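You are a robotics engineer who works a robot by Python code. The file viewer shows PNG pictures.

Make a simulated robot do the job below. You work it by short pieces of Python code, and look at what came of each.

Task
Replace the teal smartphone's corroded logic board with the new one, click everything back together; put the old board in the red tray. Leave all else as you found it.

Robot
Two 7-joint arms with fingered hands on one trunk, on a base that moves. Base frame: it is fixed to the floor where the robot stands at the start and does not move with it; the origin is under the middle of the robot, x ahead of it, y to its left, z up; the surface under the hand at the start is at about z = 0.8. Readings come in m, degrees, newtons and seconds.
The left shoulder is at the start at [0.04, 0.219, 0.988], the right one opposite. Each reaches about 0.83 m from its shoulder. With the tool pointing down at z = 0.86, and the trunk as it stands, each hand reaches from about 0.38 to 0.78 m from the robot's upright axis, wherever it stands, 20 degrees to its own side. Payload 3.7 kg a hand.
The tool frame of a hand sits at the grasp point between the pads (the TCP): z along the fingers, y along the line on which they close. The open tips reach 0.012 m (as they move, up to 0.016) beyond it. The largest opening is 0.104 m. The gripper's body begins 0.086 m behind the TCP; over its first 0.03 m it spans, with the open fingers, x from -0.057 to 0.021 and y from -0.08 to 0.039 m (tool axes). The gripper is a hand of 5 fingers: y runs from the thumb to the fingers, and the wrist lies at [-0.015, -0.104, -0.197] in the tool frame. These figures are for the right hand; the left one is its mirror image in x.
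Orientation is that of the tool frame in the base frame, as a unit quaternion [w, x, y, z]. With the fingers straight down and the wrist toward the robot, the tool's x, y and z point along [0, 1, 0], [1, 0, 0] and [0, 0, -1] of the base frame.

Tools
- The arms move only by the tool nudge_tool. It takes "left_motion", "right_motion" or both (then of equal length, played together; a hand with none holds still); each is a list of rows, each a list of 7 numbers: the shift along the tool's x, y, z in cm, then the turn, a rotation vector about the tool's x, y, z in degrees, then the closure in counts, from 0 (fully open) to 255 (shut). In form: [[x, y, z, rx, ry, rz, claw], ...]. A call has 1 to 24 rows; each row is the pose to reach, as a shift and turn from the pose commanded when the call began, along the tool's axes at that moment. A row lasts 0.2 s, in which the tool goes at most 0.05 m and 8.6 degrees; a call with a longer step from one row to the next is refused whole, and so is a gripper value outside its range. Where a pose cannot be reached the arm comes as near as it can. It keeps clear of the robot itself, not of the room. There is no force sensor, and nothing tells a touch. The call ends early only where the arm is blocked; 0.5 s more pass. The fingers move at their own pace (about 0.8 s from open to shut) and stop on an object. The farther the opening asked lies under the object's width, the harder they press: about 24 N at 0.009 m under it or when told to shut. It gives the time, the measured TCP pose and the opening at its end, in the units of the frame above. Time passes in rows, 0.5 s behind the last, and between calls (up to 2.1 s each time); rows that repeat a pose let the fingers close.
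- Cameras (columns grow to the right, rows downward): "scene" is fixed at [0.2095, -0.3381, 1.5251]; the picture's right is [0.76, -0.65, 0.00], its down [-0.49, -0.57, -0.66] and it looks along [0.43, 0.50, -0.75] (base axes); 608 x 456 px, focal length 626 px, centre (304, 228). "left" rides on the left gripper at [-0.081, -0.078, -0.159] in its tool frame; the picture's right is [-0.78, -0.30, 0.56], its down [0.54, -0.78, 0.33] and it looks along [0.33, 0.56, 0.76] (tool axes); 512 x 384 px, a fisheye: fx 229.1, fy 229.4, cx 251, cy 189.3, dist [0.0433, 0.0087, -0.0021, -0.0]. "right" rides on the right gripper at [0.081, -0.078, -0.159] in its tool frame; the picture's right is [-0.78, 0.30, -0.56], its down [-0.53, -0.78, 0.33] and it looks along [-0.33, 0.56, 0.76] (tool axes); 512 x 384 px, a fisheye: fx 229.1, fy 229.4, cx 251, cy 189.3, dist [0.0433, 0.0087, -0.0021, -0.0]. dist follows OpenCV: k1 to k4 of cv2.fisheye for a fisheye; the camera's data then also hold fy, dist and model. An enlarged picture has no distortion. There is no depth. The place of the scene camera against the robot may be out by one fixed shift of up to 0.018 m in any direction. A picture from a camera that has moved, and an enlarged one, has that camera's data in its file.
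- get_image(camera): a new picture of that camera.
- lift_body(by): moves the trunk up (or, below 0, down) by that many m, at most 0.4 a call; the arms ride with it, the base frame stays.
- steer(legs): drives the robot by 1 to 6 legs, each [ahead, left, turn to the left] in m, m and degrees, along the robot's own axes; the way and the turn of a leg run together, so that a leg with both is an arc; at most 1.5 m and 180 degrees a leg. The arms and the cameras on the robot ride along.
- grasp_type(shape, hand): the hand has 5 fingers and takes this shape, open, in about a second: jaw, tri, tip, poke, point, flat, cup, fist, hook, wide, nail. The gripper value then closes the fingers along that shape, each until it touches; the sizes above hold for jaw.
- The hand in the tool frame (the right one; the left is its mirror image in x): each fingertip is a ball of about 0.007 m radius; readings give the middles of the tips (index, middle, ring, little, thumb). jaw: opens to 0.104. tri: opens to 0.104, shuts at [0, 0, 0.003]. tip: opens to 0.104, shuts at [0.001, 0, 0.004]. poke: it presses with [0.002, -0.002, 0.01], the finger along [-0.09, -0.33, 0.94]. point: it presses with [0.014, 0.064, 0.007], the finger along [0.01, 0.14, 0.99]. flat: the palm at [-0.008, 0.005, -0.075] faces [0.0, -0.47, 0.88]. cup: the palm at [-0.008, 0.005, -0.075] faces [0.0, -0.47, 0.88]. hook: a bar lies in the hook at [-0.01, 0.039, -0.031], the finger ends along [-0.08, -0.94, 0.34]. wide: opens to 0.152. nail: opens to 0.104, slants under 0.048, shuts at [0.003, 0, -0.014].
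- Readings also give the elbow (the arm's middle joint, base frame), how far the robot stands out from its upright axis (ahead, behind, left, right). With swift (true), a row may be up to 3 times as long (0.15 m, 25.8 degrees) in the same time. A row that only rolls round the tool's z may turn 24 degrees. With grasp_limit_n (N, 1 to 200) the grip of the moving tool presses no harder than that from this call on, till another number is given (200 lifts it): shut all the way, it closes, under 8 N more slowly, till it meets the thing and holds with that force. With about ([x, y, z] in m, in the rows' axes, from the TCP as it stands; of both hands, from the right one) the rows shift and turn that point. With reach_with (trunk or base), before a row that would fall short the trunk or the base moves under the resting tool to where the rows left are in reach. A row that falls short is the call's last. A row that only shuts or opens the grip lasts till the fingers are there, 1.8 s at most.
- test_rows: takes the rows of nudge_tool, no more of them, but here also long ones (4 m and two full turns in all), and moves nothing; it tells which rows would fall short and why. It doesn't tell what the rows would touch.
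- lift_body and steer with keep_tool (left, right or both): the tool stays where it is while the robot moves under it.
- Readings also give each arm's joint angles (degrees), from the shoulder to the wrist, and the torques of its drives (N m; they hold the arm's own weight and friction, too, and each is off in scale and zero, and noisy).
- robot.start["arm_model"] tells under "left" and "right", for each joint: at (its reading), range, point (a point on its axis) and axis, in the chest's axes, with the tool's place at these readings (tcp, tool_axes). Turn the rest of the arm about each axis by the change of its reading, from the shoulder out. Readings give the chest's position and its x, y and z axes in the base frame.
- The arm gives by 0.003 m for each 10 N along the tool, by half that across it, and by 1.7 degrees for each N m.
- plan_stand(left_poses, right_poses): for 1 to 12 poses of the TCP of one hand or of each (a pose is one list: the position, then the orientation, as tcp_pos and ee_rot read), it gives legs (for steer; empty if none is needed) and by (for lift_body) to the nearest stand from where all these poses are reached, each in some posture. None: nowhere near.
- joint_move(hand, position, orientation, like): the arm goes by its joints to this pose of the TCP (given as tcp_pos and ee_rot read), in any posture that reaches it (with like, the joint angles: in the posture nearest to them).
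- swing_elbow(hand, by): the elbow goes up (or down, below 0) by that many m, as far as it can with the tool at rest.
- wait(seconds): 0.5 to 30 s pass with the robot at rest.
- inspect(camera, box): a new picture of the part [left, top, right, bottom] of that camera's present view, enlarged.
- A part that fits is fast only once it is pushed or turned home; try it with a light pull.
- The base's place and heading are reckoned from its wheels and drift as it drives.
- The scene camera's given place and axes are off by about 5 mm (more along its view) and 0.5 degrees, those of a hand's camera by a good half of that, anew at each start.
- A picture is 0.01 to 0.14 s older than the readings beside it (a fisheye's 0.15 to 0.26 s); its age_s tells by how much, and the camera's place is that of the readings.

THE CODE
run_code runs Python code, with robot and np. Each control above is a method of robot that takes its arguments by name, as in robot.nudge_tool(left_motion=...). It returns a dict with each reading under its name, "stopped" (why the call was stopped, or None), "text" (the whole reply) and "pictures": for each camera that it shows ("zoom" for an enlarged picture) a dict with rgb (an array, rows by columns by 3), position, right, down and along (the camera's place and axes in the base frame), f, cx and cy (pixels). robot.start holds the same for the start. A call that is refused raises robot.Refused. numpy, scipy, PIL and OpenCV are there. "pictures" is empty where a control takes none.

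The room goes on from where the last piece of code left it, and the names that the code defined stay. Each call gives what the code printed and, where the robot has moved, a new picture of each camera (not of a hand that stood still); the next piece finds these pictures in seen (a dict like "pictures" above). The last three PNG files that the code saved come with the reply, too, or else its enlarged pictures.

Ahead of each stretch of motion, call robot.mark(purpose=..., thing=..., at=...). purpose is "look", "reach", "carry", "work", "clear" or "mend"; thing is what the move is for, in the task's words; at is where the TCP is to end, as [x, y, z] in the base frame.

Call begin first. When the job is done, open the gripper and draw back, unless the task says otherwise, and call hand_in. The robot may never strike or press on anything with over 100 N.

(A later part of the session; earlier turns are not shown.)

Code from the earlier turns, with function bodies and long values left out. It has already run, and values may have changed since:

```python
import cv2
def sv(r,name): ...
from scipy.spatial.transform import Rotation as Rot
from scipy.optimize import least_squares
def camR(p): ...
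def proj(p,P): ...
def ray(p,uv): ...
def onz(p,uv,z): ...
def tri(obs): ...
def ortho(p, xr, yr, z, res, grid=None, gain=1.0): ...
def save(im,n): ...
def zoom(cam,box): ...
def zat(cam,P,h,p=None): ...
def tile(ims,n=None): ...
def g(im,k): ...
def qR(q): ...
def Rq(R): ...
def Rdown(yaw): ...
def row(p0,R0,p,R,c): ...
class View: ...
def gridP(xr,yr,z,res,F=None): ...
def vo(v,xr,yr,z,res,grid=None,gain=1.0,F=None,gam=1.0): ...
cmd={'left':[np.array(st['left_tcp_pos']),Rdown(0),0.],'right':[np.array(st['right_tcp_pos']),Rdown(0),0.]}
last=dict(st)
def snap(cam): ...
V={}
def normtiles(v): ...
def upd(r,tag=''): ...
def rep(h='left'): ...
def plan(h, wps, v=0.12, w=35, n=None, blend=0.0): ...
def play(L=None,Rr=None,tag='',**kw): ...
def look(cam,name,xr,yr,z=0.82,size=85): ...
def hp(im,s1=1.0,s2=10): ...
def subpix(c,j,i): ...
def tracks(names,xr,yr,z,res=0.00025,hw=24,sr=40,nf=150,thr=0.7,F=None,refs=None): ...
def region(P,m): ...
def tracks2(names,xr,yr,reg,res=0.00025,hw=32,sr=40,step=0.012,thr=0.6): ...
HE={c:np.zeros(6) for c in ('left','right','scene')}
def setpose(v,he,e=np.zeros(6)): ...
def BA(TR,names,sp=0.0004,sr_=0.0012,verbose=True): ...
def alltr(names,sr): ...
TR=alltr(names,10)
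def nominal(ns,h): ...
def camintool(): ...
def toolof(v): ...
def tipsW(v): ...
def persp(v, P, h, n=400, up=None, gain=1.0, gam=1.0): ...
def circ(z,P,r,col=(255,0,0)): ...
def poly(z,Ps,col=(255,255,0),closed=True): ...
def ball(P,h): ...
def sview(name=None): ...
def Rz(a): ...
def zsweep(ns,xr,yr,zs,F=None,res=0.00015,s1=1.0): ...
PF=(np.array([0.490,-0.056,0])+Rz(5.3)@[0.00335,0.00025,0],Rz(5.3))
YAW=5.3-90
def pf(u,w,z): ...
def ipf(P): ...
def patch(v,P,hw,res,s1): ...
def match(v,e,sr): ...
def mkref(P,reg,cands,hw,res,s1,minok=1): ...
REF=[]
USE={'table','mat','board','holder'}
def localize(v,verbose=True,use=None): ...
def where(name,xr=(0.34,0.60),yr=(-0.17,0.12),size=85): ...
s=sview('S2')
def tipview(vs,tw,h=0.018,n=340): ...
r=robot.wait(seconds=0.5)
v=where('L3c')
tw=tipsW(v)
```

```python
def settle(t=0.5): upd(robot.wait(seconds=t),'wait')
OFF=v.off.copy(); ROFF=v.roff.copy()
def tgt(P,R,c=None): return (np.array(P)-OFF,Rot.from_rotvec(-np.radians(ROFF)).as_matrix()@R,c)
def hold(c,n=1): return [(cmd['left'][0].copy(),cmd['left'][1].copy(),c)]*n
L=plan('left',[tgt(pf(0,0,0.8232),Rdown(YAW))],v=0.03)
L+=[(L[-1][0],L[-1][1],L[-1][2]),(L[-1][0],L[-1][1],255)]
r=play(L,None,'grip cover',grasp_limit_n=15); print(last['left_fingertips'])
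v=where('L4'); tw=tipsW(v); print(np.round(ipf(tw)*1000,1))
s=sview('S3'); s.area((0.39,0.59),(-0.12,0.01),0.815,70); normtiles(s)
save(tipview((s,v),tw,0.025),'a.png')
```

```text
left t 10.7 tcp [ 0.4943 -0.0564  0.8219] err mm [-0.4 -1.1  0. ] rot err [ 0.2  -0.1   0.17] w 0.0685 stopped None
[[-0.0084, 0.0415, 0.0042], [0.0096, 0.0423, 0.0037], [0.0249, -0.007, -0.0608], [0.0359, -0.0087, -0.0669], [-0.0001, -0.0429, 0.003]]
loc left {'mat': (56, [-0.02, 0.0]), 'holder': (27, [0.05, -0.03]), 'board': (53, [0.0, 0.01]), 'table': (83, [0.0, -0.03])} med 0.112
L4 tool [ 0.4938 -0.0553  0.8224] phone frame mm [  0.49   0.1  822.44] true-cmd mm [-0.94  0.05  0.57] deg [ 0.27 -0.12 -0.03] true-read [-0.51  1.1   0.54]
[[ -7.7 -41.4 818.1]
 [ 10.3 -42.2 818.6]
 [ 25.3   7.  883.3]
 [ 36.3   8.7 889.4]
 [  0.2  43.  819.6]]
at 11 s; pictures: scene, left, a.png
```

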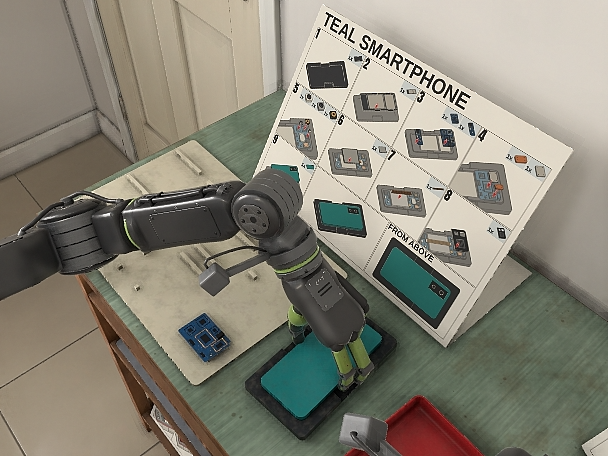

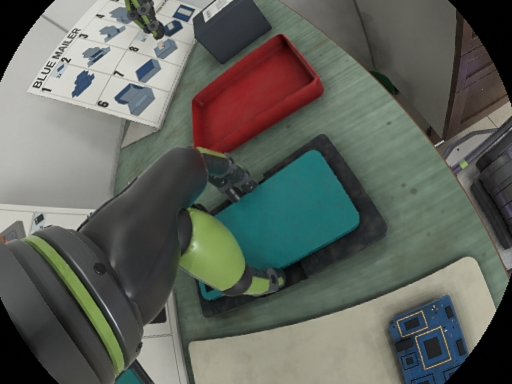

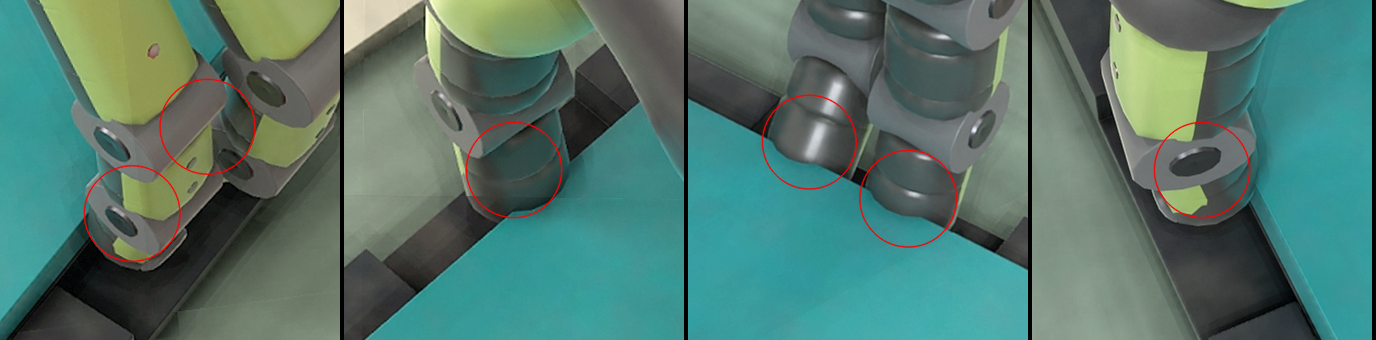

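```python
GR={}
def rec(name,v): GR[name]=dict(cmd=[cmd['left'][0].copy(),cmd['left'][1].copy()],tool=toolof(v),view=v); 
rec('back_in',v)
robot.mark(purpose='work',thing='back cover: pull it off the phone',at=list(pf(0,0,0.835)))
r=play(plan('left',[(cmd['left'][0]+[0,0,0.012],None,None)],v=0.012),None,'pull cover'); print(last['left_fingertips'])
s=sview('S3'); s.area((0.39,0.59),(-0.12,0.01),0.815,70); normtiles(s)
save(persp(s,pf(0,0,0.82),0.1,800,gain=1.3,gam=0.7)['rgb'],'a.png')
```

```text
left t 12.4 tcp [ 0.4944 -0.0545  0.8347] err mm [-0.3  0.8  0.8] rot err [ 0.2  -0.1   0.17] w 0.0683 stopped None
[[-0.0084, 0.0415, 0.0042], [0.0096, 0.0423, 0.0037], [0.0249, -0.0048, -0.0647], [0.0365, -0.0059, -0.071], [0.0001, -0.0422, 0.0022]]
at 12 s; pictures: scene, left, a.png
```

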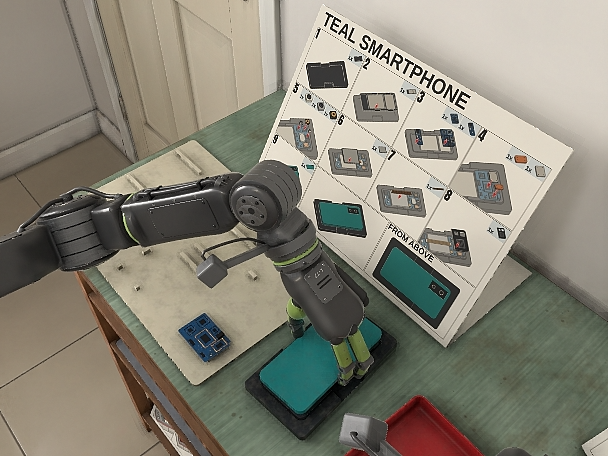

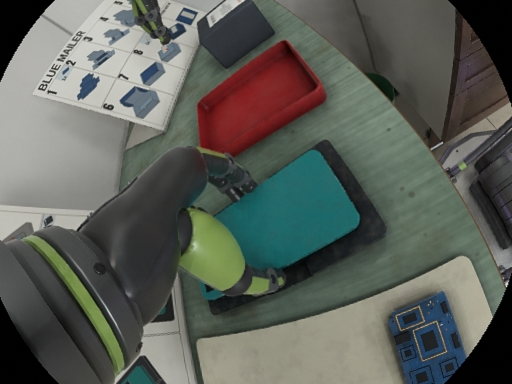

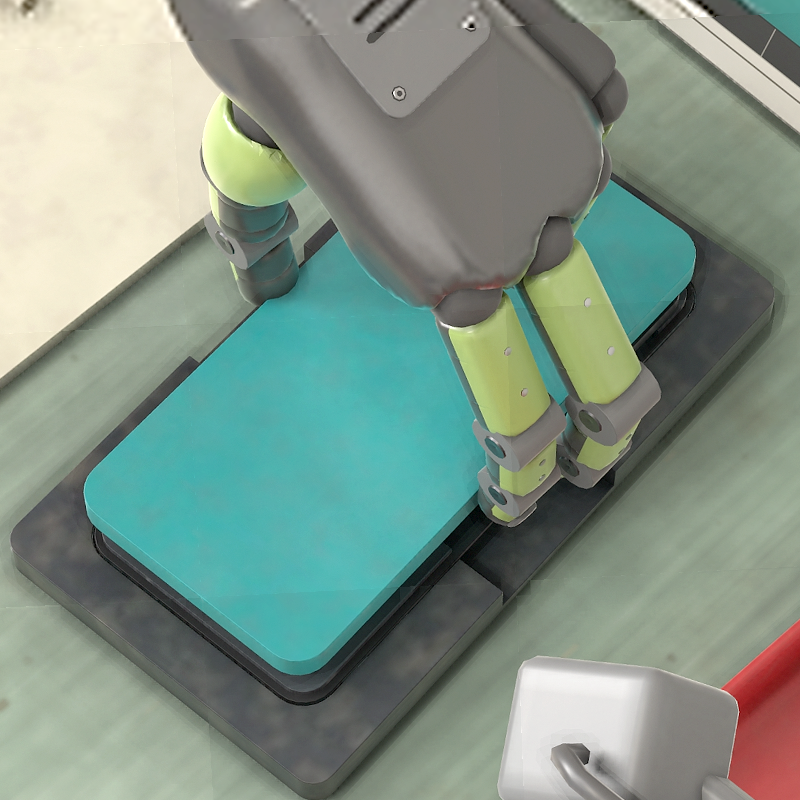

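```python
print('rail z',zsweep(['left0','scene0','right0','L1'],(0.445,0.49),(0.135,0.16),np.arange(0.806,0.82,0.0004)))
save(np.concatenate([vo(V[n],(0.35,0.615),(0.02,0.42),0.813,0.00033,0.02,1.0) for n in ('scene0',)],0),'a.png')
save(np.concatenate([vo(V[n],(0.35,0.615),(0.02,0.42),0.813,0.00033,0.02,1.0) for n in ('left0',)],0),'b.png')
```

```text
rail z (0.81234, 0.73)
at 12 s; pictures: a.png, b.png
```

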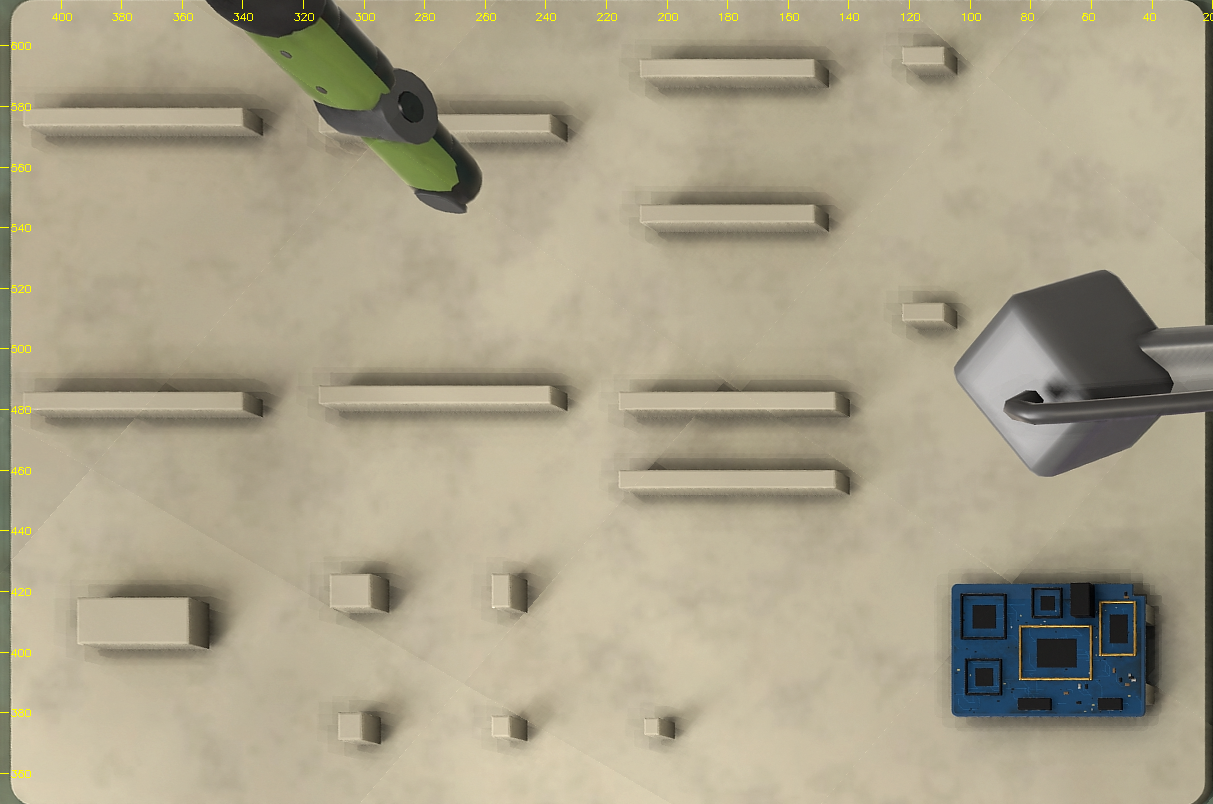

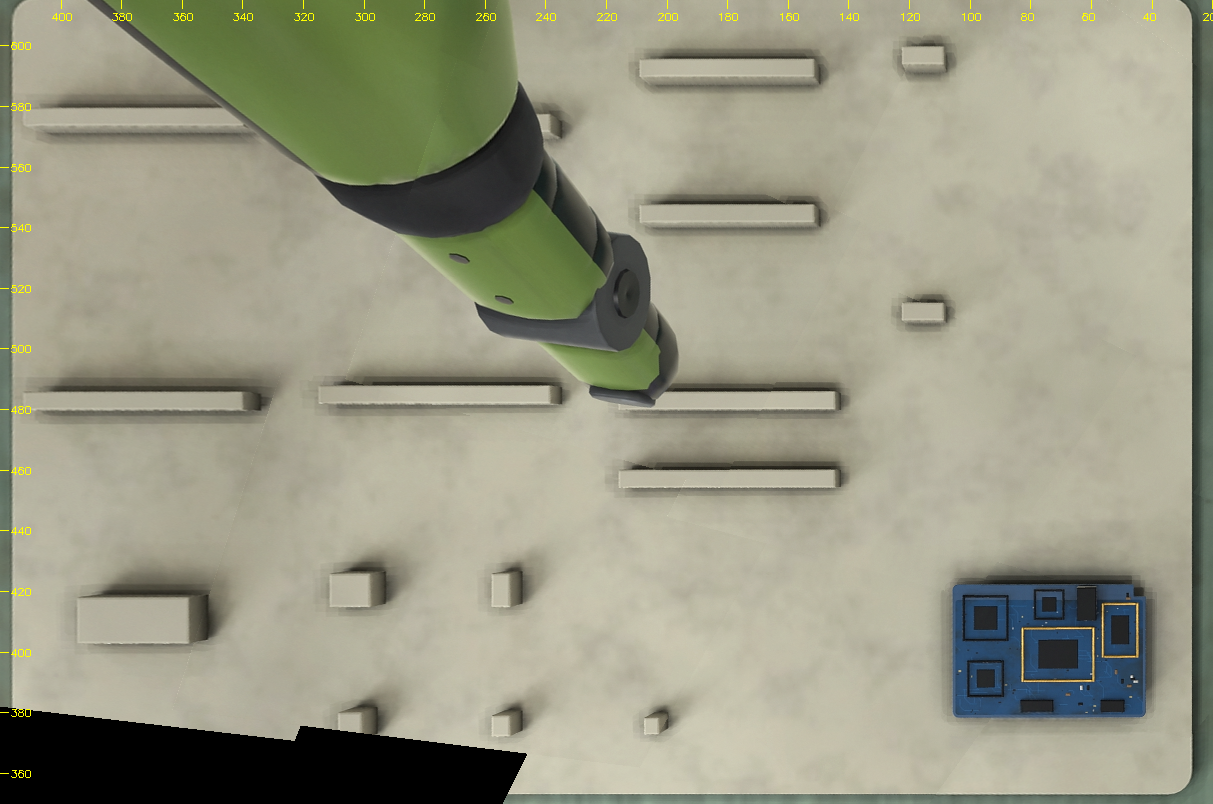

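```python
def Tm(p,R): T=np.eye(4); T[:3,:3]=R; T[:3,3]=p; return T
def Fof(T): return (T[:3,3].copy(),T[:3,:3].copy())
inv=np.linalg.inv
SEAT={'back':Tm(pf(0,0,0.822),PF[1])}      # part frames: origin on the top face's middle
INH={'back':inv(Tm(*GR['back_in']['tool']))@SEAT['back']}
def toolfor(name,Tpart): return Fof(Tpart@inv(INH[name]))
def rrect(a,b,r,z=0):
    o=[]
    for cx,cy,a0 in((a/2-r,b/2-r,0),(-a/2+r,b/2-r,90),(-a/2+r,-b/2+r,180),(a/2-r,-b/2+r,270)):
        for t in np.radians(np.linspace(a0,a0+90,6)): o.append([cx+r*np.cos(t),cy+r*np.sin(t),z])
    return np.array(o)
def ap(T,P): return np.asarray(P)@T[:3,:3].T+T[:3,3]
REST={'back':Tm([0.5297,0.2767,0.820],Rz(0))}
p,R=toolfor('back',REST['back']); OFF=V['L4'].off.copy(); ROFF=V['L4'].roff.copy()
robot.mark(purpose='carry',thing='back cover to its rails on the mat',at=list(p))
c0=cmd['left'][0]
r=play(plan('left',[(c0+[0,0,0.03],None,None),tgt(p+[0,0,0.045],R),tgt(p+[0,0,0.010],R)],v=0.14,blend=0.2),None,'carry cover'); settle()
v=where('L5',(0.35,0.61),(0.1,0.41))
s=sview('S4'); s.area((0.39,0.59),(-0.12,0.01),0.815,55); s.area((0.44,0.62),(0.22,0.33),0.825,70); normtiles(s)
look('right','R2',(0.39,0.59),(-0.12,0.01),0.815,45)
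Tp=Tm(*toolof(v))@INH['back']; print(Tp)
out=[]
for vv in (v,s):
    im=vo(vv,(-0.09,0.09),(-0.05,0.05),0,0.00025,0.01,1.2,Fof(Tp),0.8)
    cv2.polylines(im,[np.round(np.stack([(0.05-rrect(.156,.074,.009)[:,1]),(0.09-rrect(.156,.074,.009)[:,0])],1)/0.00025*16).astype(np.int32)],True,(255,0,0),1,cv2.LINE_AA,4); out.append(im)
save(tile(out),'a.png')
save(vo(s,(-0.095,0.095),(-0.055,0.055),0.817,0.0002,0.01,1.3,PF,0.7),'b.png')
```

```text
left t 16.6 tcp [0.5308 0.2775 0.8279] err mm [-0.3  0.8 -2. ] rot err [-0.02  0.02  0.32] w 0.0681 stopped None
loc left {'mat': (123, [-0.02, -0.01]), 'holder': (19, [-0.01, -0.54]), 'board': (40, [-0.02, 0.06]), 'table': (75, [-0.01, 0.02])} med 0.171
L5 tool [0.5304 0.2764 0.8289] phone frame mm [ 67.57 327.02 828.92] true-cmd mm [-0.74 -0.33 -0.94] deg [-0.03 -0.01 -0.  ] true-read [-0.42 -0.78  0.72]
[[ 1.     -0.0005  0.002   0.5299]
 [ 0.0005  1.      0.0052  0.2763]
 [-0.002  -0.0052  1.      0.8285]
 [ 0.      0.      0.      1.    ]]
at 17 s; pictures: scene, left, a.png, b.png
```

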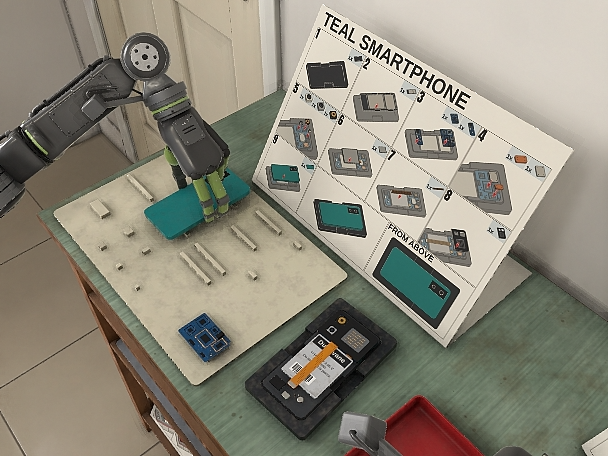

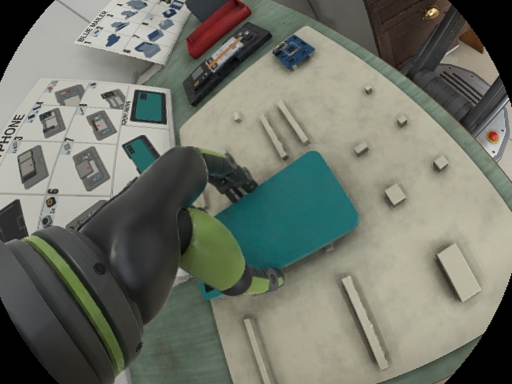

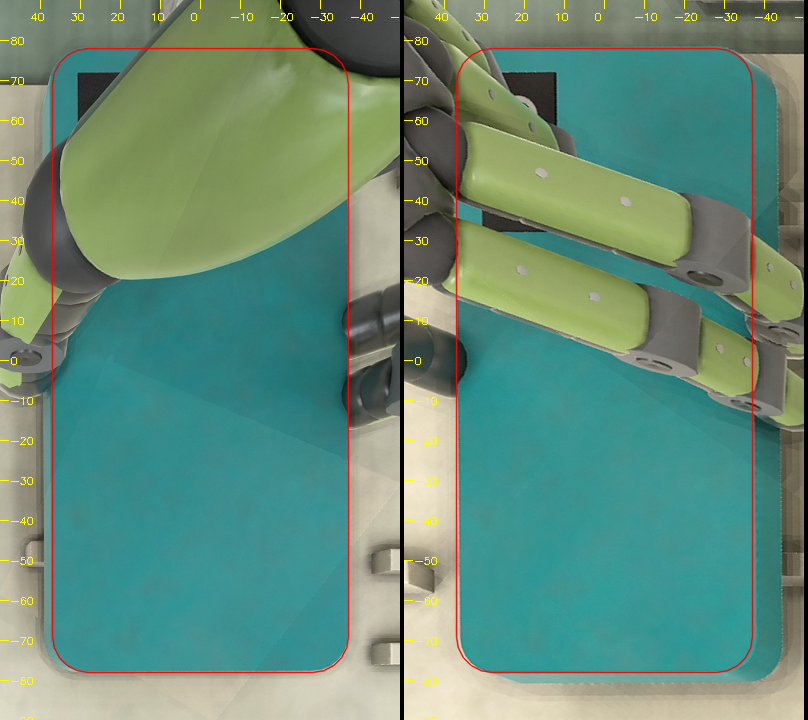

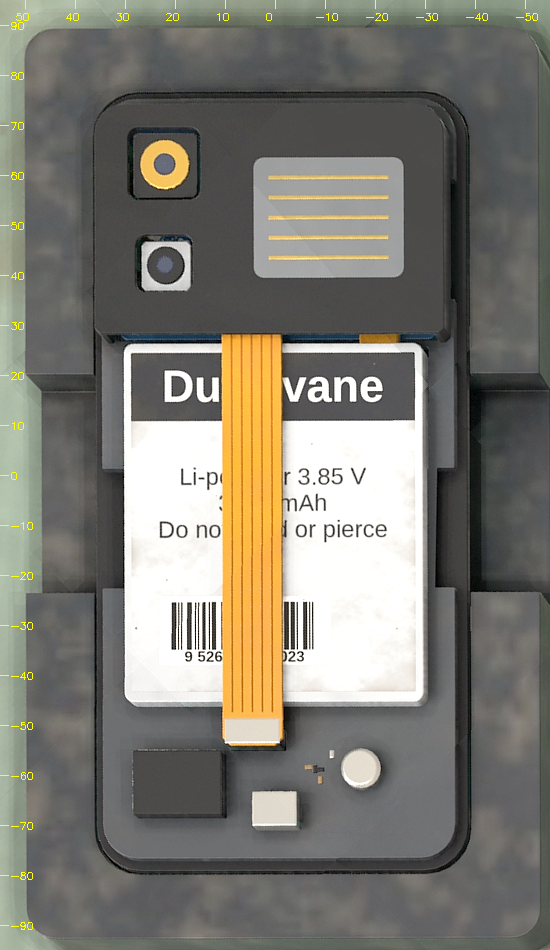

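```python
V['R2'].area((0.35,0.62),(-0.16,0.03),0.81,60); normtiles(V['R2']); localize(V['R2'])
V['L5'].area((0.39,0.59),(-0.12,0.01),0.815,40); normtiles(V['L5'])
zs=np.arange(0.808,0.826,0.0003); ns=['S4','R2','L5']
for nm,xr,yr in [('bracket grille',(0.042,0.064),(-0.026,0.005)),('main cam',(0.057,0.068),(0.017,0.028)),('cam2',(0.038,0.046),(0.018,0.026)),('battery label',(0.011,0.024),(-0.024,-0.004)),('barcode',(-0.038,-0.024),(0.012,0.023)),('flex',(-0.045,0.02),(0.0,0.009)),('flex plug',(-0.054,-0.046),(0.0,0.009))]:
    print(nm,zsweep(ns,xr,yr,zs,PF,0.0001,1.5),zsweep(['S4','L5'],xr,yr,zs,PF,0.0001,1.5))
save(tile([persp(V[n],pf(0.045,0,0.817),0.048,600,gain=1.5,gam=0.6)['rgb'] for n in ('S4','R2')]),'a.png')
save(persp(V['L5'],pf(0.0,0,0.817),0.09,1100,gain=1.5,gam=0.6)['rgb'][330:770],'b.png')
```

```text
loc right {'mat': (46, [-0.03, -0.0]), 'holder': (34, [-0.05, 0.19]), 'table': (66, [0.03, -0.03])} med 0.157
bracket grille (0.82032, 0.89) (0.82033, 0.86)
main cam (0.81995, 0.75) (0.8199, 0.63)
cam2 (0.81933, 0.66) (0.81935, 0.52)
battery label (0.81838, 0.72) (0.81838, 0.6)
barcode (0.81845, 0.52) (0.81847, 0.42)
flex (0.81913, 0.65) (0.81844, 0.51)
flex plug (0.81912, 0.7) (0.81914, 0.57)
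at 17 s; pictures: a.png, b.png
```

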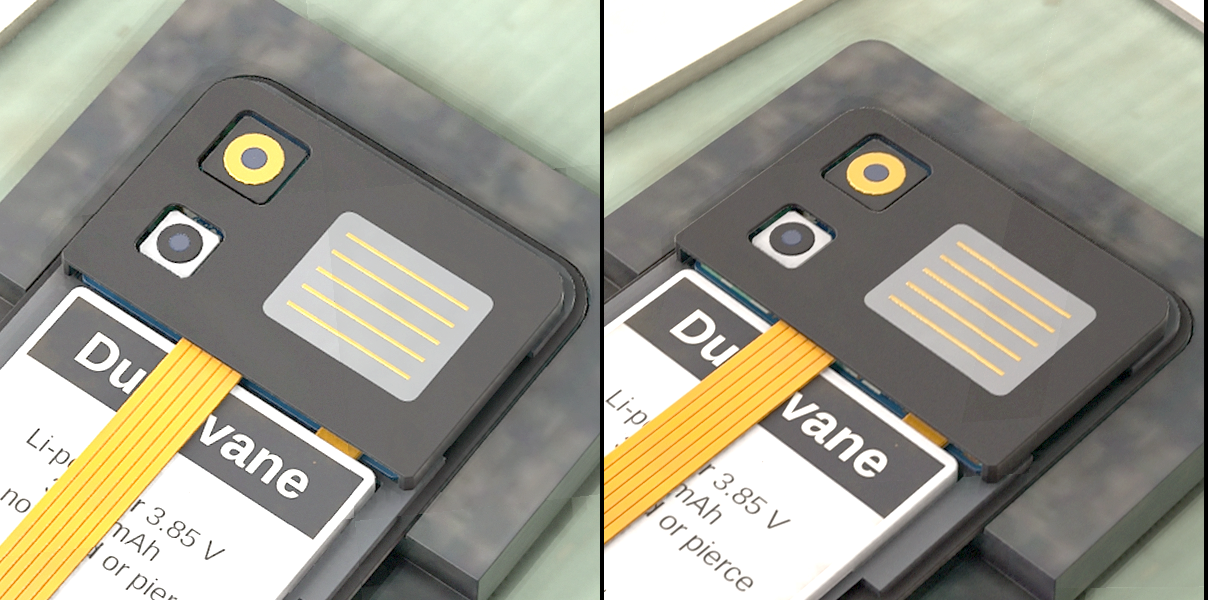

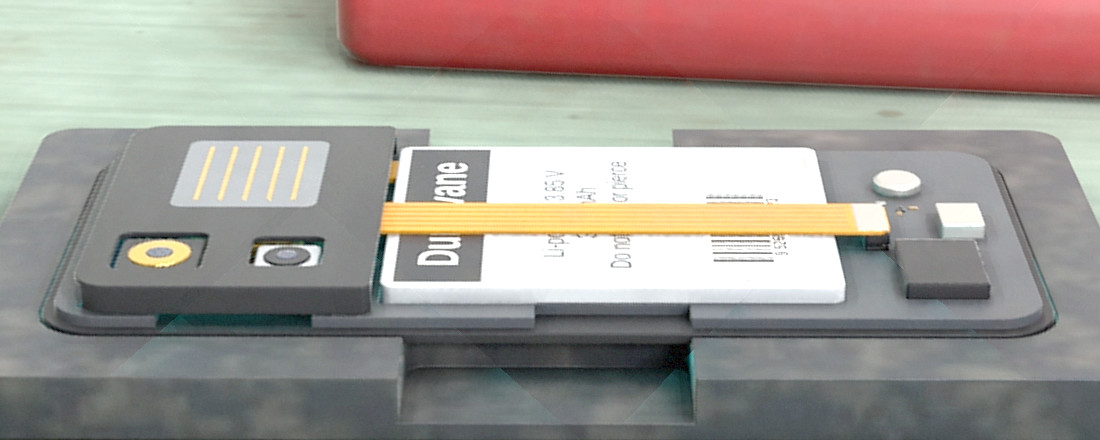

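```python
OFF=V['L5'].off.copy(); ROFF=V['L5'].roff.copy()
REST['back']=Tm([0.5297,0.2769,0.8206],Rz(0)); p,R=toolfor('back',REST['back'])
L=plan('left',[tgt(p,R)],v=0.015); e=L[-1]; L+=[e,(e[0],e[1],40)]
r=play(L,None,'set cover'); rec('back_rest',V['L5'])
s=sview('S5'); s.area((0.44,0.62),(0.22,0.33),0.82,70); normtiles(s)
def rectim(v,T,a,b,r=0.001,m=0.008,res=0.0002,gain=1.2,gam=0.8,z=0,grid=0.01):
    xr=(-a/2-m,a/2+m); yr=(-b/2-m,b/2+m); im=vo(v,xr,yr,z,res,grid,gain,Fof(T),gam); q=rrect(a,b,r)
    cv2.polylines(im,[np.round(np.stack([yr[1]-q[:,1],xr[1]-q[:,0]],1)/res*16).astype(np.int32)],True,(255,0,0),1,cv2.LINE_AA,4); return im
save(rectim(s,REST['back'],.156,.074,.009,0.012,0.0003),'a.png')
save(tile([vo(V[n],(0.02,0.085),(-0.043,0.043),0.8203,0.00016,0.005,1.6,PF,0.6) for n in ('S4','L5')]),'b.png')
```

```text
left t 19.4 tcp [0.531  0.2789 0.8215] err mm [ 0.1  1.6 -0.5] rot err [ 0.03 -0.09  0.11] w 0.0876 stopped None
at 19 s; pictures: scene, left, a.png, b.png
```

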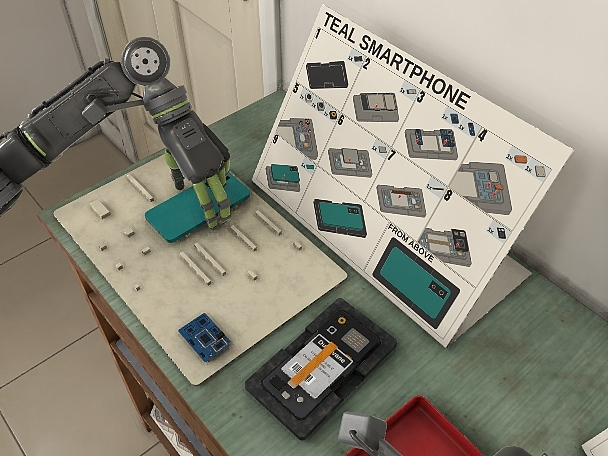

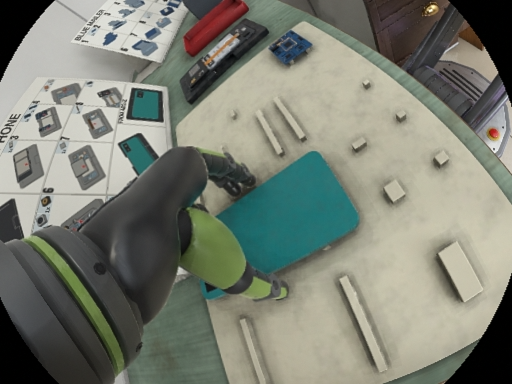

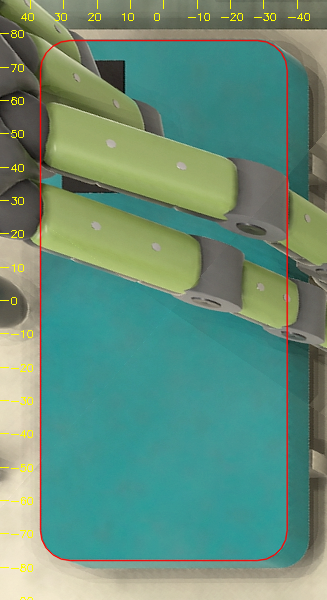

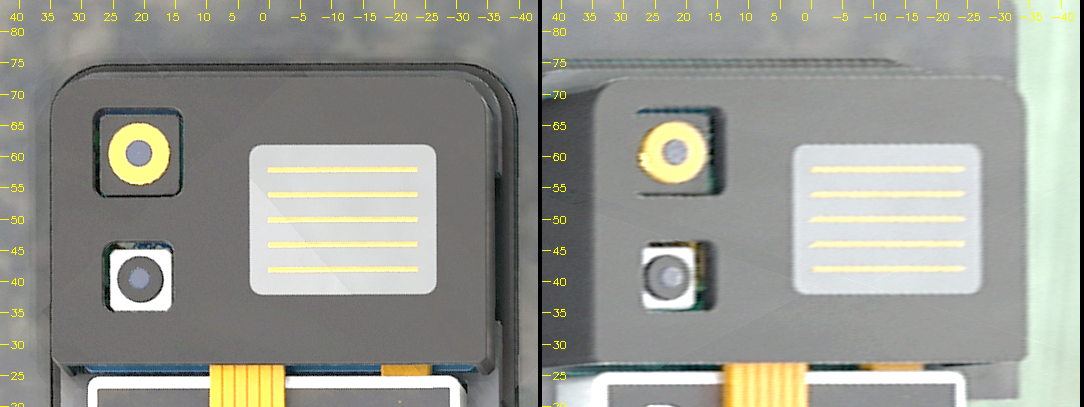

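```python
SEAT['bracket']=Tm(pf(0.050,0,0.8202),PF[1])
OFF=V['L4'].off.copy(); ROFF=V['L4'].roff.copy()*[1,1,0]
robot.mark(purpose='reach',thing='board cover inside the phone',at=list(pf(0.049,0,0.823)))
c0=cmd['left'][0]
r=play(plan('left',[(c0+[0,0,0.04],None,None),tgt(pf(0.049,0,0.865),Rdown(YAW),52),tgt(pf(0.049,0,0.836),Rdown(YAW),52)],v=0.16,blend=0.2),None,'to bracket'); settle()
v=where('L6',(0.37,0.61),(-0.15,0.12)); tw=tipsW(v); print(np.round(ipf(tw)*1000,1),last['left_fingertips'])
s=sview('S6'); s.area((0.44,0.62),(0.22,0.33),0.82,60); s.area((0.50,0.59),(-0.12,0.01),0.825,70); normtiles(s)
save(tipview((s,v),tw,0.022),'a.png')
```

```text
left t 23.1 tcp [ 0.5418 -0.0508  0.8364] err mm [-1.2  0.2  1. ] rot err [0.26 0.1  0.09] w 0.0826 stopped None
loc left {'mat': (76, [0.0, 0.0]), 'holder': (33, [-0.03, -0.02]), 'board': (38, [-0.05, 0.04]), 'table': (99, [0.01, -0.01])} med 0.125
L6 tool [ 0.5417 -0.0518  0.8361] phone frame mm [ 48.55  -0.83 836.11] true-cmd mm [-1.31 -0.82  0.69] deg [0.32 0.04 0.04] true-read [ 0.03 -0.49  0.21]
[[ 39.5 -48.7 832.8]
 [ 58.2 -49.5 831.5]
 [ 73.6   6.  891.5]
 [ 84.2   6.8 898.1]
 [ 48.4  47.8 832.9]] [[-0.0091, 0.0479, 0.0033], [0.0096, 0.0487, 0.0045], [0.0249, -0.0069, -0.0554], [0.0355, -0.0077, -0.0621], [-0.0001, -0.0486, 0.0033]]
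at 24 s; pictures: scene, left, a.png
```

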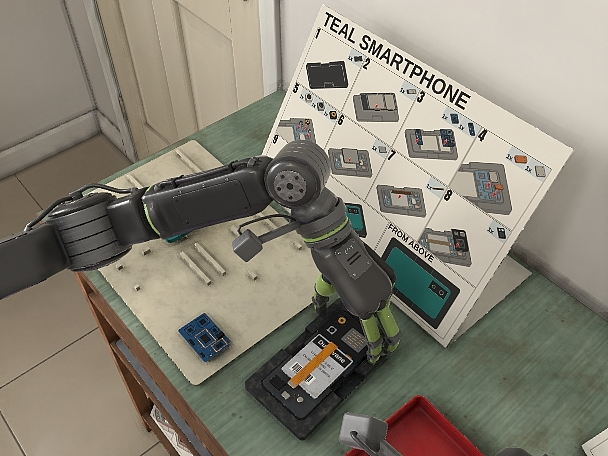

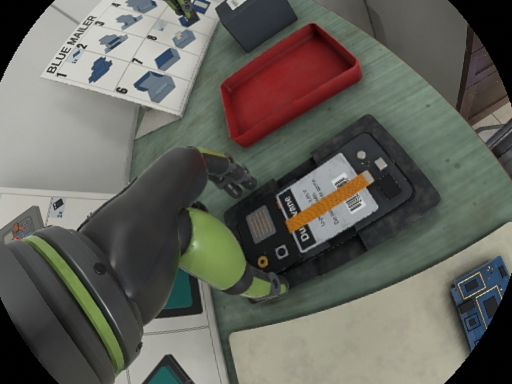

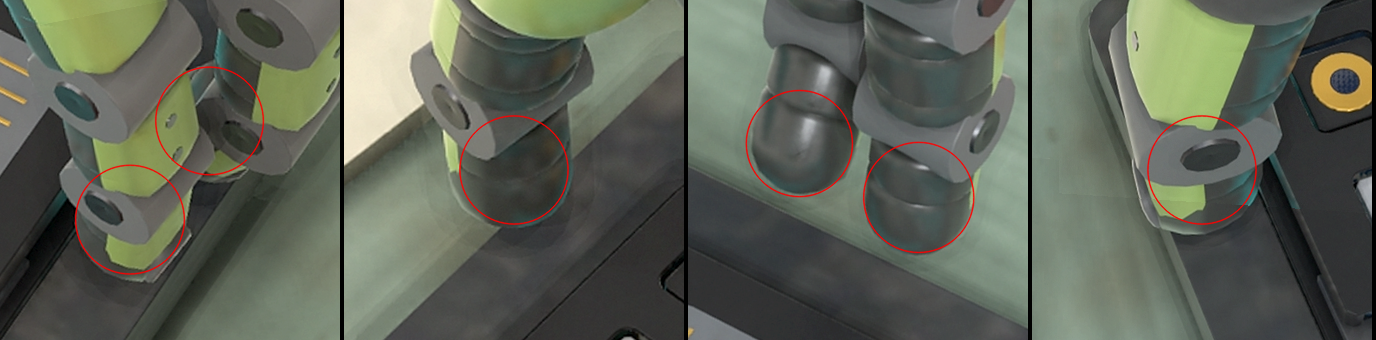

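```python
OFF=v.off.copy(); ROFF=v.roff.copy()
L=plan('left',[tgt(pf(0.049,0,0.8222),Rdown(YAW),68)],v=0.025); e=L[-1]; L+=[e,(e[0],e[1],255)]
r=play(L,None,'grip bracket',grasp_limit_n=15); print(last['left_fingertips'])
v=where('L7',(0.37,0.61),(-0.15,0.12)); tw=tipsW(v); print(np.round(ipf(tw)*1000,1)); rec('bracket_in',v)
s=sview('S7'); s.area((0.50,0.59),(-0.12,0.01),0.82,70); normtiles(s)
save(tipview((s,v),tw,0.022),'a.png')
```

```text
left t 25.3 tcp [ 0.5414 -0.0515  0.8247] err mm [-2.  -1.4  3.2] rot err [ 0.1  -0.09  0.12] w 0.0671 stopped None
[[-0.0093, 0.0399, 0.0036], [0.0098, 0.0398, 0.0038], [0.0249, -0.0069, -0.0554], [0.0365, -0.0074, -0.061], [0.0002, -0.0422, 0.0031]]
loc left {'mat': (71, [-0.04, 0.01]), 'holder': (30, [0.01, -0.03]), 'board': (28, [-0.02, 0.05]), 'table': (96, [0.01, -0.0])} med 0.129
L7 tool [ 0.5421 -0.0511  0.8246] phone frame mm [ 48.98  -0.19 824.64] true-cmd mm [-1.31 -1.01  3.13] deg [ 0.05 -0.23  0.05] true-read [ 0.7   0.4  -0.06]
[[ 39.7 -40.1 821.2]
 [ 58.8 -40.  821.1]
 [ 73.6   7.  880.1]
 [ 85.2   7.5 885.8]
 [ 49.2  42.  821.3]]
at 25 s; pictures: scene, left, a.png
```

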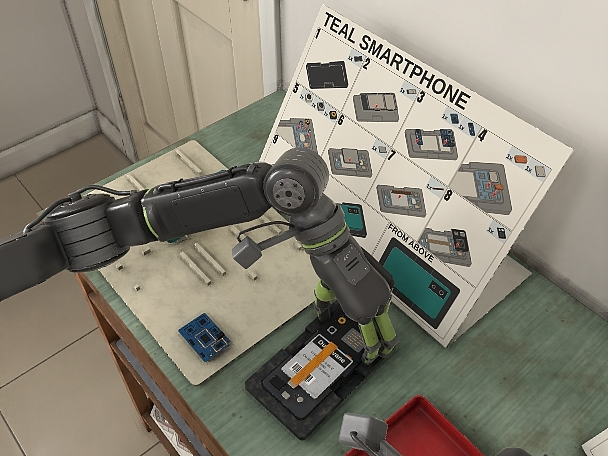

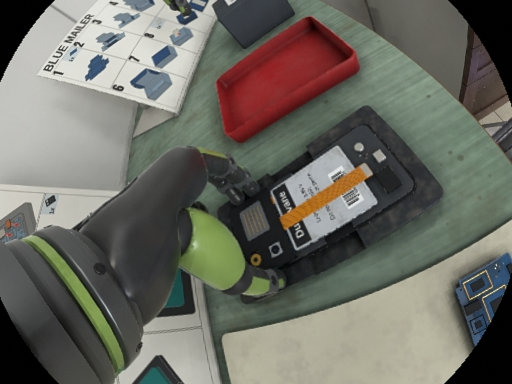

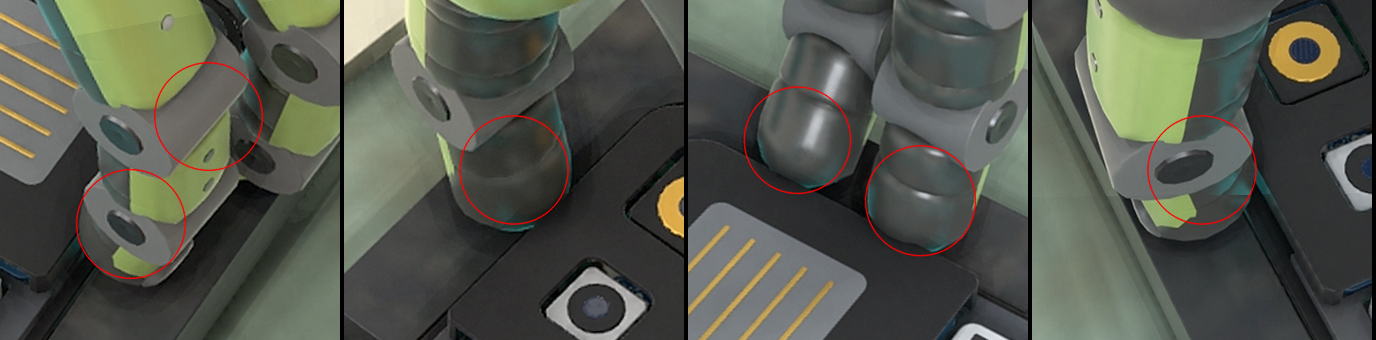

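```python
robot.mark(purpose='work',thing='board cover: pull it out',at=list(pf(0.049,0,0.836)))
r=play(plan('left',[(cmd['left'][0]+[0,0,0.014],None,None)],v=0.012),None,'pull bracket'); print(last['left_fingertips'])
s=sview('S7'); s.area((0.49,0.59),(-0.12,0.01),0.82,70); normtiles(s)
v=snap('left'); setpose(v,HE['left']); v.cover(ball(pf(0.05,0,0.83),0.05)); normtiles(v)
save(tile([persp(q,pf(0.045,0,0.825),0.055,560,gain=1.3,gam=0.7)['rgb'] for q in (s,v)]),'a.png')
```

```text
left t 27.4 tcp [ 0.5429 -0.0499  0.836 ] err mm [-0.5  0.2  0.5] rot err [0.09 0.03 0.01] w 0.026 stopped None
[[-0.0095, 0.0192, 0.0045], [0.0092, 0.0215, 0.0045], [0.0252, -0.0079, -0.0548], [0.0365, -0.0082, -0.0614], [-0.0001, -0.02, 0.0031]]
at 28 s; pictures: scene, left, a.png
```

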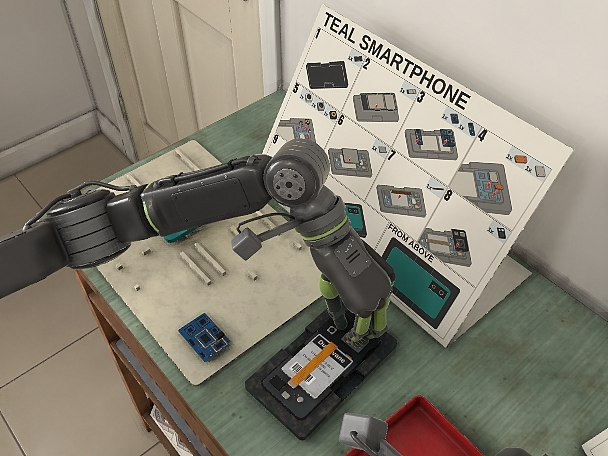

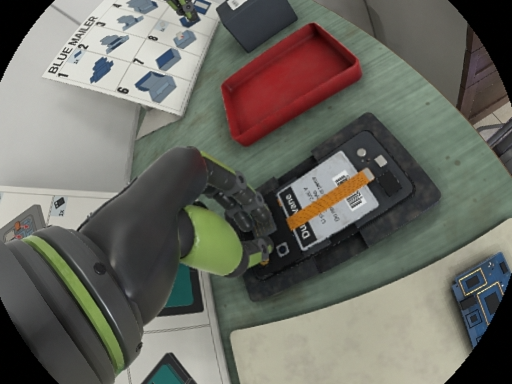

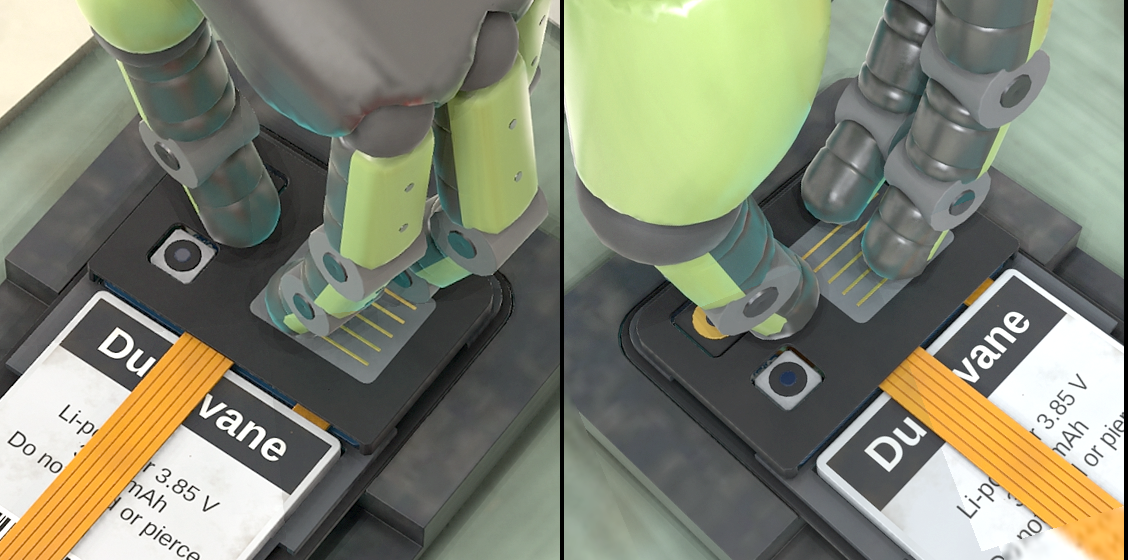

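```python
robot.mark(purpose='mend',thing='board cover: grip it anew with the nails',at=list(pf(0.049,0,0.848)))
r=play(plan('left',[(cmd['left'][0]+[0,0,0.012],None,70)],v=0.04),None,'up')
upd(robot.grasp_type(shape='nail',hand='left')); cmd['left'][2]=0; print(last['left_fingertips'],last['left_gripper_width'])
r=play(hold(62),None,'nail 79'); settle(); print(last['left_fingertips'])
def study(n,h=0.02):
    v=where(n,(0.40,0.60),(-0.15,0.06)); tw=tipsW(v); s=sview(n+'s'); rr=snap('right'); rr.p,rr.R=V['R2'].p,V['R2'].R; V[n+'r']=rr
    for i in (0,4): s.cover(ball(tw[i],h*1.2),60); v.cover(ball(tw[i],h),70); rr.cover(ball(tw[i],h*1.2),50)
    for q in(s,v,rr): normtiles(q)
    out=[]
    for i in (0,4):
        for q in (s,rr,v):
            z=persp(q,tw[i],h,360,gain=1.3,gam=0.7); circ(z,tw[i],0.007); out.append(z['rgb'])
    print(np.round(ipf(tw)*1000,1)); return tile(out,3)
save(study('N1'),'a.png')
```

```text
left t 29.0 tcp [ 0.5428 -0.0506  0.8487] err mm [-0.6 -0.5  1.2] rot err [0.21 0.03 0.01] w 0.0729 stopped None
[[0.0002, 0.0579, 0.0019], [0.0096, -0.0037, -0.0417], [0.0252, -0.0079, -0.0548], [0.0365, -0.0082, -0.0614], [0.0003, -0.0585, 0.002]] 0.0923
left t 32.1 tcp [ 0.5428 -0.0505  0.8488] err mm [-0.6 -0.4  1.3] rot err [0.09 0.03 0.01] w 0.0808 stopped None
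[[-0.0001, 0.0461, 0.0043], [0.0104, -0.0036, -0.0468], [0.0252, -0.0079, -0.0548], [0.0365, -0.0082, -0.0614], [-0.0001, -0.0472, 0.0032]]
loc left {'mat': (59, [-0.01, 0.01]), 'holder': (33, [-0.04, -0.08]), 'board': (43, [0.03, 0.02]), 'table': (80, [0.01, 0.0])} med 0.12
N1 tool [ 0.5424 -0.0498  0.8486] phone frame mm [ 49.44   1.03 848.57] true-cmd mm [-0.97  0.25  1.06] deg [ 0.13 -0.02 -0.05] true-read [-0.36  0.65 -0.23]
[[ 49.3 -45.1 844.4]
 [ 59.8   4.8 895.4]
 [ 74.6   9.1 903.4]
 [ 85.9   9.4 910. ]
 [ 49.4  48.2 845.2]]
at 33 s; pictures: scene, left, a.png
```

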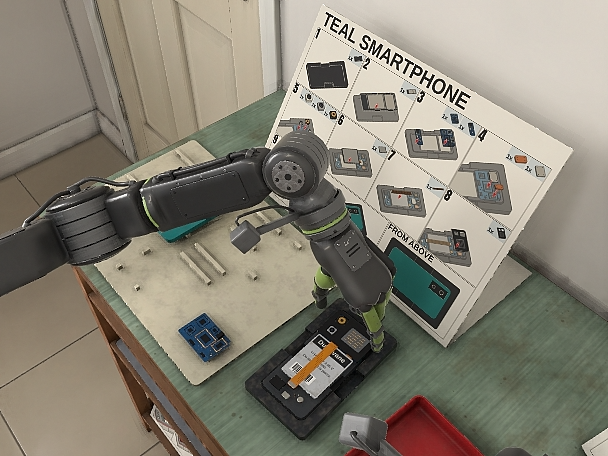

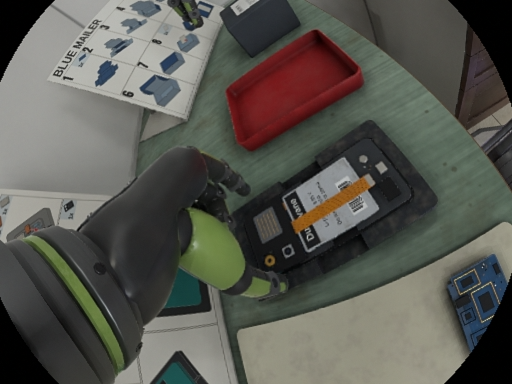

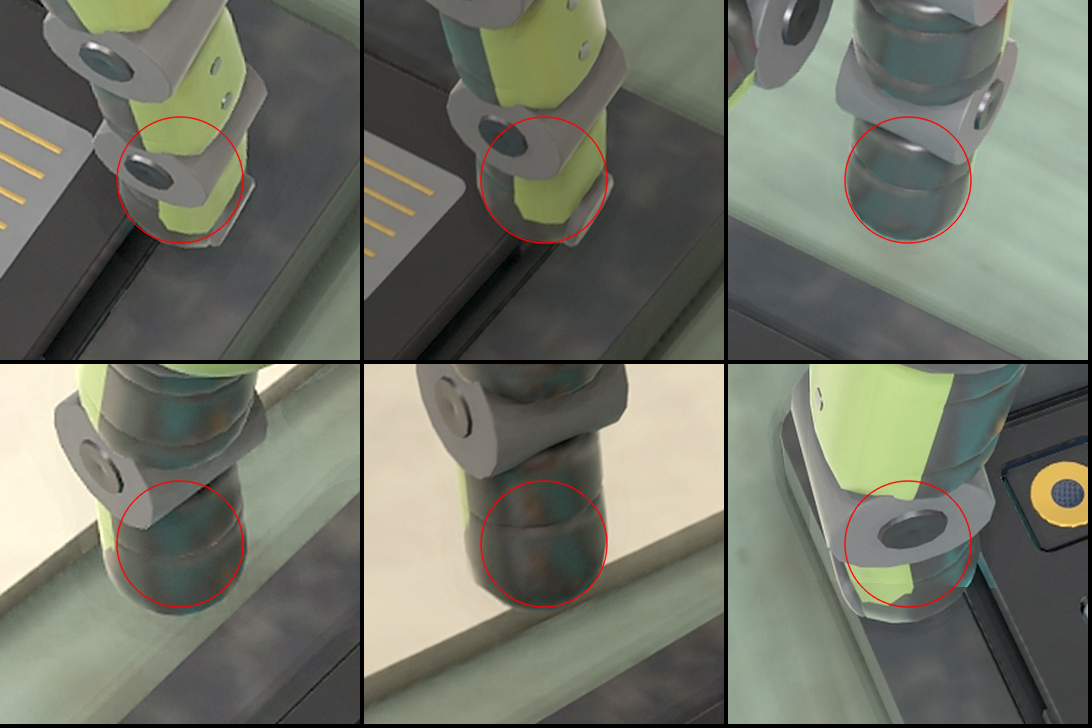

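```python
v=V['N1']; s=V['N1s']; rr=V['N1r']; tw=tipsW(v); p,R=toolof(v)
def Zs(i,h=0.02,n=360): return [persp(q,tw[i],h,n) for q in (s,rr,v)]
zi=Zs(0); zt=Zs(4)
def T3(zz,uvs,i):
    X,e=tri([(z,u) for z,u in zip(zz,uvs) if u is not None]); return np.round((X-tw[i])@R*1000,1),np.round(np.array(e)*1000,2)
print('index DIP hub',T3(zi,[(148,171),(138,135),(260,101)],0))
print('thumb IP hub',T3(zt,[(104,103),(88,40),(185,165)],4))
def sph(zz,cs,i):
    X,e=tri([(z,c[:2]) for z,c in zip(zz,cs)]); return np.round((X-tw[i])@R*1000,1),np.round(np.array(e)*1000,2),[round(c[2]/9,1) for c in cs]
print('thumb ball',sph(zt,[(175,182,69),(170,176,69),(175,187,69)],4))
out=[]
for i in (0,4):
    for q in (s,rr,v):
        z=persp(q,tw[i]-[0,0,0.003],0.011,440,gain=1.4,gam=0.6); out.append(z['rgb'])
save(tile(out,3),'a.png')
```

```text
index DIP hub (array([ -9.2,   1.4, -16.1]), array([0.32, 0.33, 0.19]))
thumb IP hub (array([ -9.6,  -3. , -22.5]), array([0.57, 0.42, 0.2 ]))
thumb ball (array([-0.6, -0.6, -0.1]), array([0.47, 0.34, 0.2 ]), [7.7, 7.7, 7.7])
at 33 s; pictures: a.png
```

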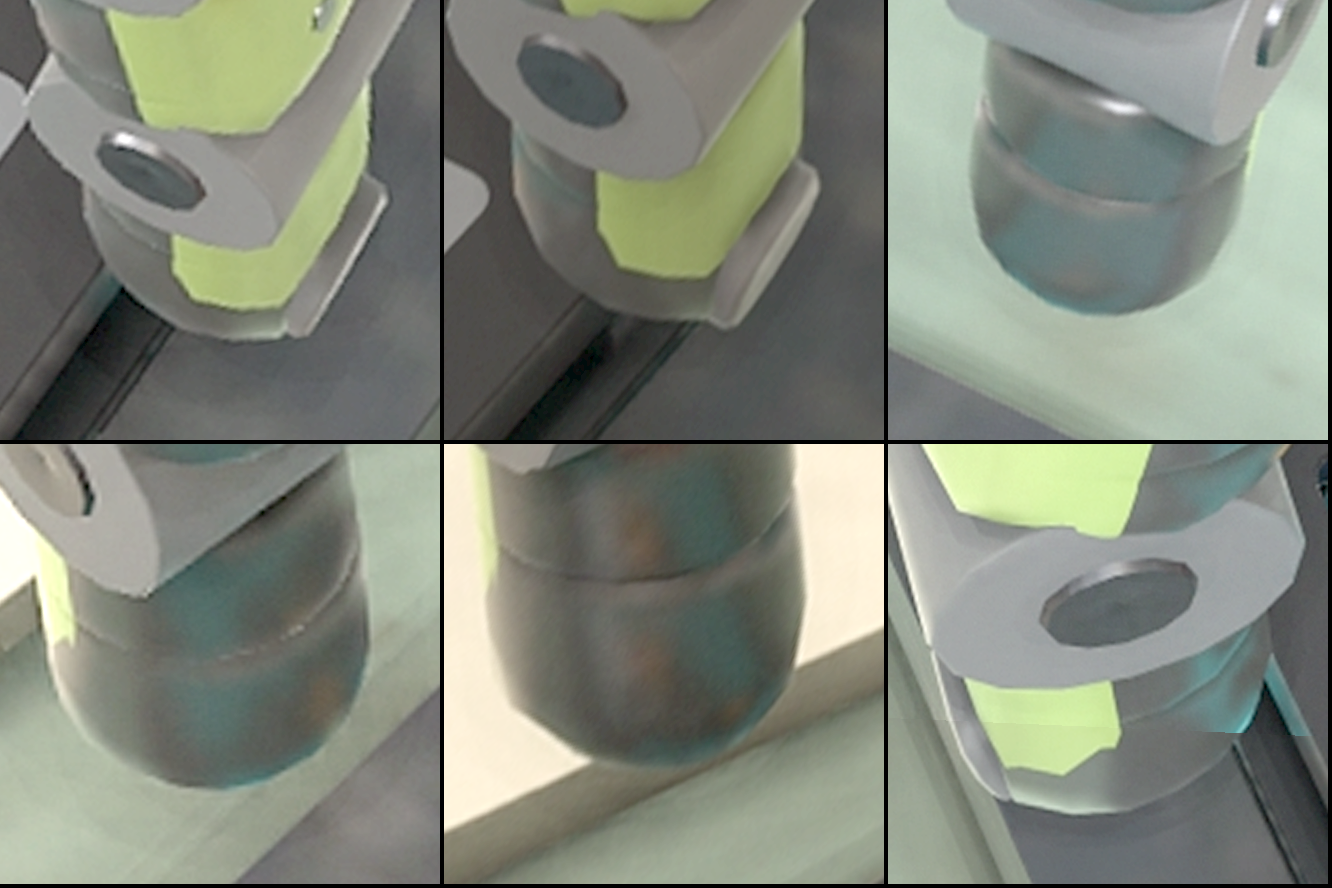

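```python
OFF=v.off.copy(); ROFF=v.roff.copy()
L=plan('left',[tgt(pf(0.0485,0,0.8215),Rdown(YAW),66)],v=0.03)
r=play(L,None,'down bracket'); settle(); print(last['left_fingertips'])
save(study('N2'),'a.png')
```

```text
left t 34.2 tcp [ 0.5412 -0.0517  0.8235] err mm [-1.4 -0.5  3.1] rot err [ 0.01 -0.03 -0.08] w 0.0793 stopped None
[[0.0004, 0.0413, 0.0046], [0.009, -0.004, -0.0523], [0.0246, -0.0064, -0.0609], [0.036, -0.008, -0.0661], [0.0005, -0.0428, 0.0034]]
loc left {'mat': (54, [-0.0, -0.02]), 'holder': (29, [-0.01, -0.01]), 'board': (26, [-0.04, 0.02]), 'table': (83, [0.01, 0.0])} med 0.134
N2 tool [ 0.5414 -0.051   0.8252] phone frame mm [ 48.27  -0.03 825.2 ] true-cmd mm [-1.19  0.19  4.76] deg [-0.09 -0.15 -0.14] true-read [0.18 0.99 0.5 ]
[[ 48.6 -41.3 820.8]
 [ 57.2   4.2 877.5]
 [ 72.8   6.6 886.1]
 [ 84.2   8.2 891.3]
 [ 48.8  42.8 821.6]]
at 35 s; pictures: scene, left, a.png
```

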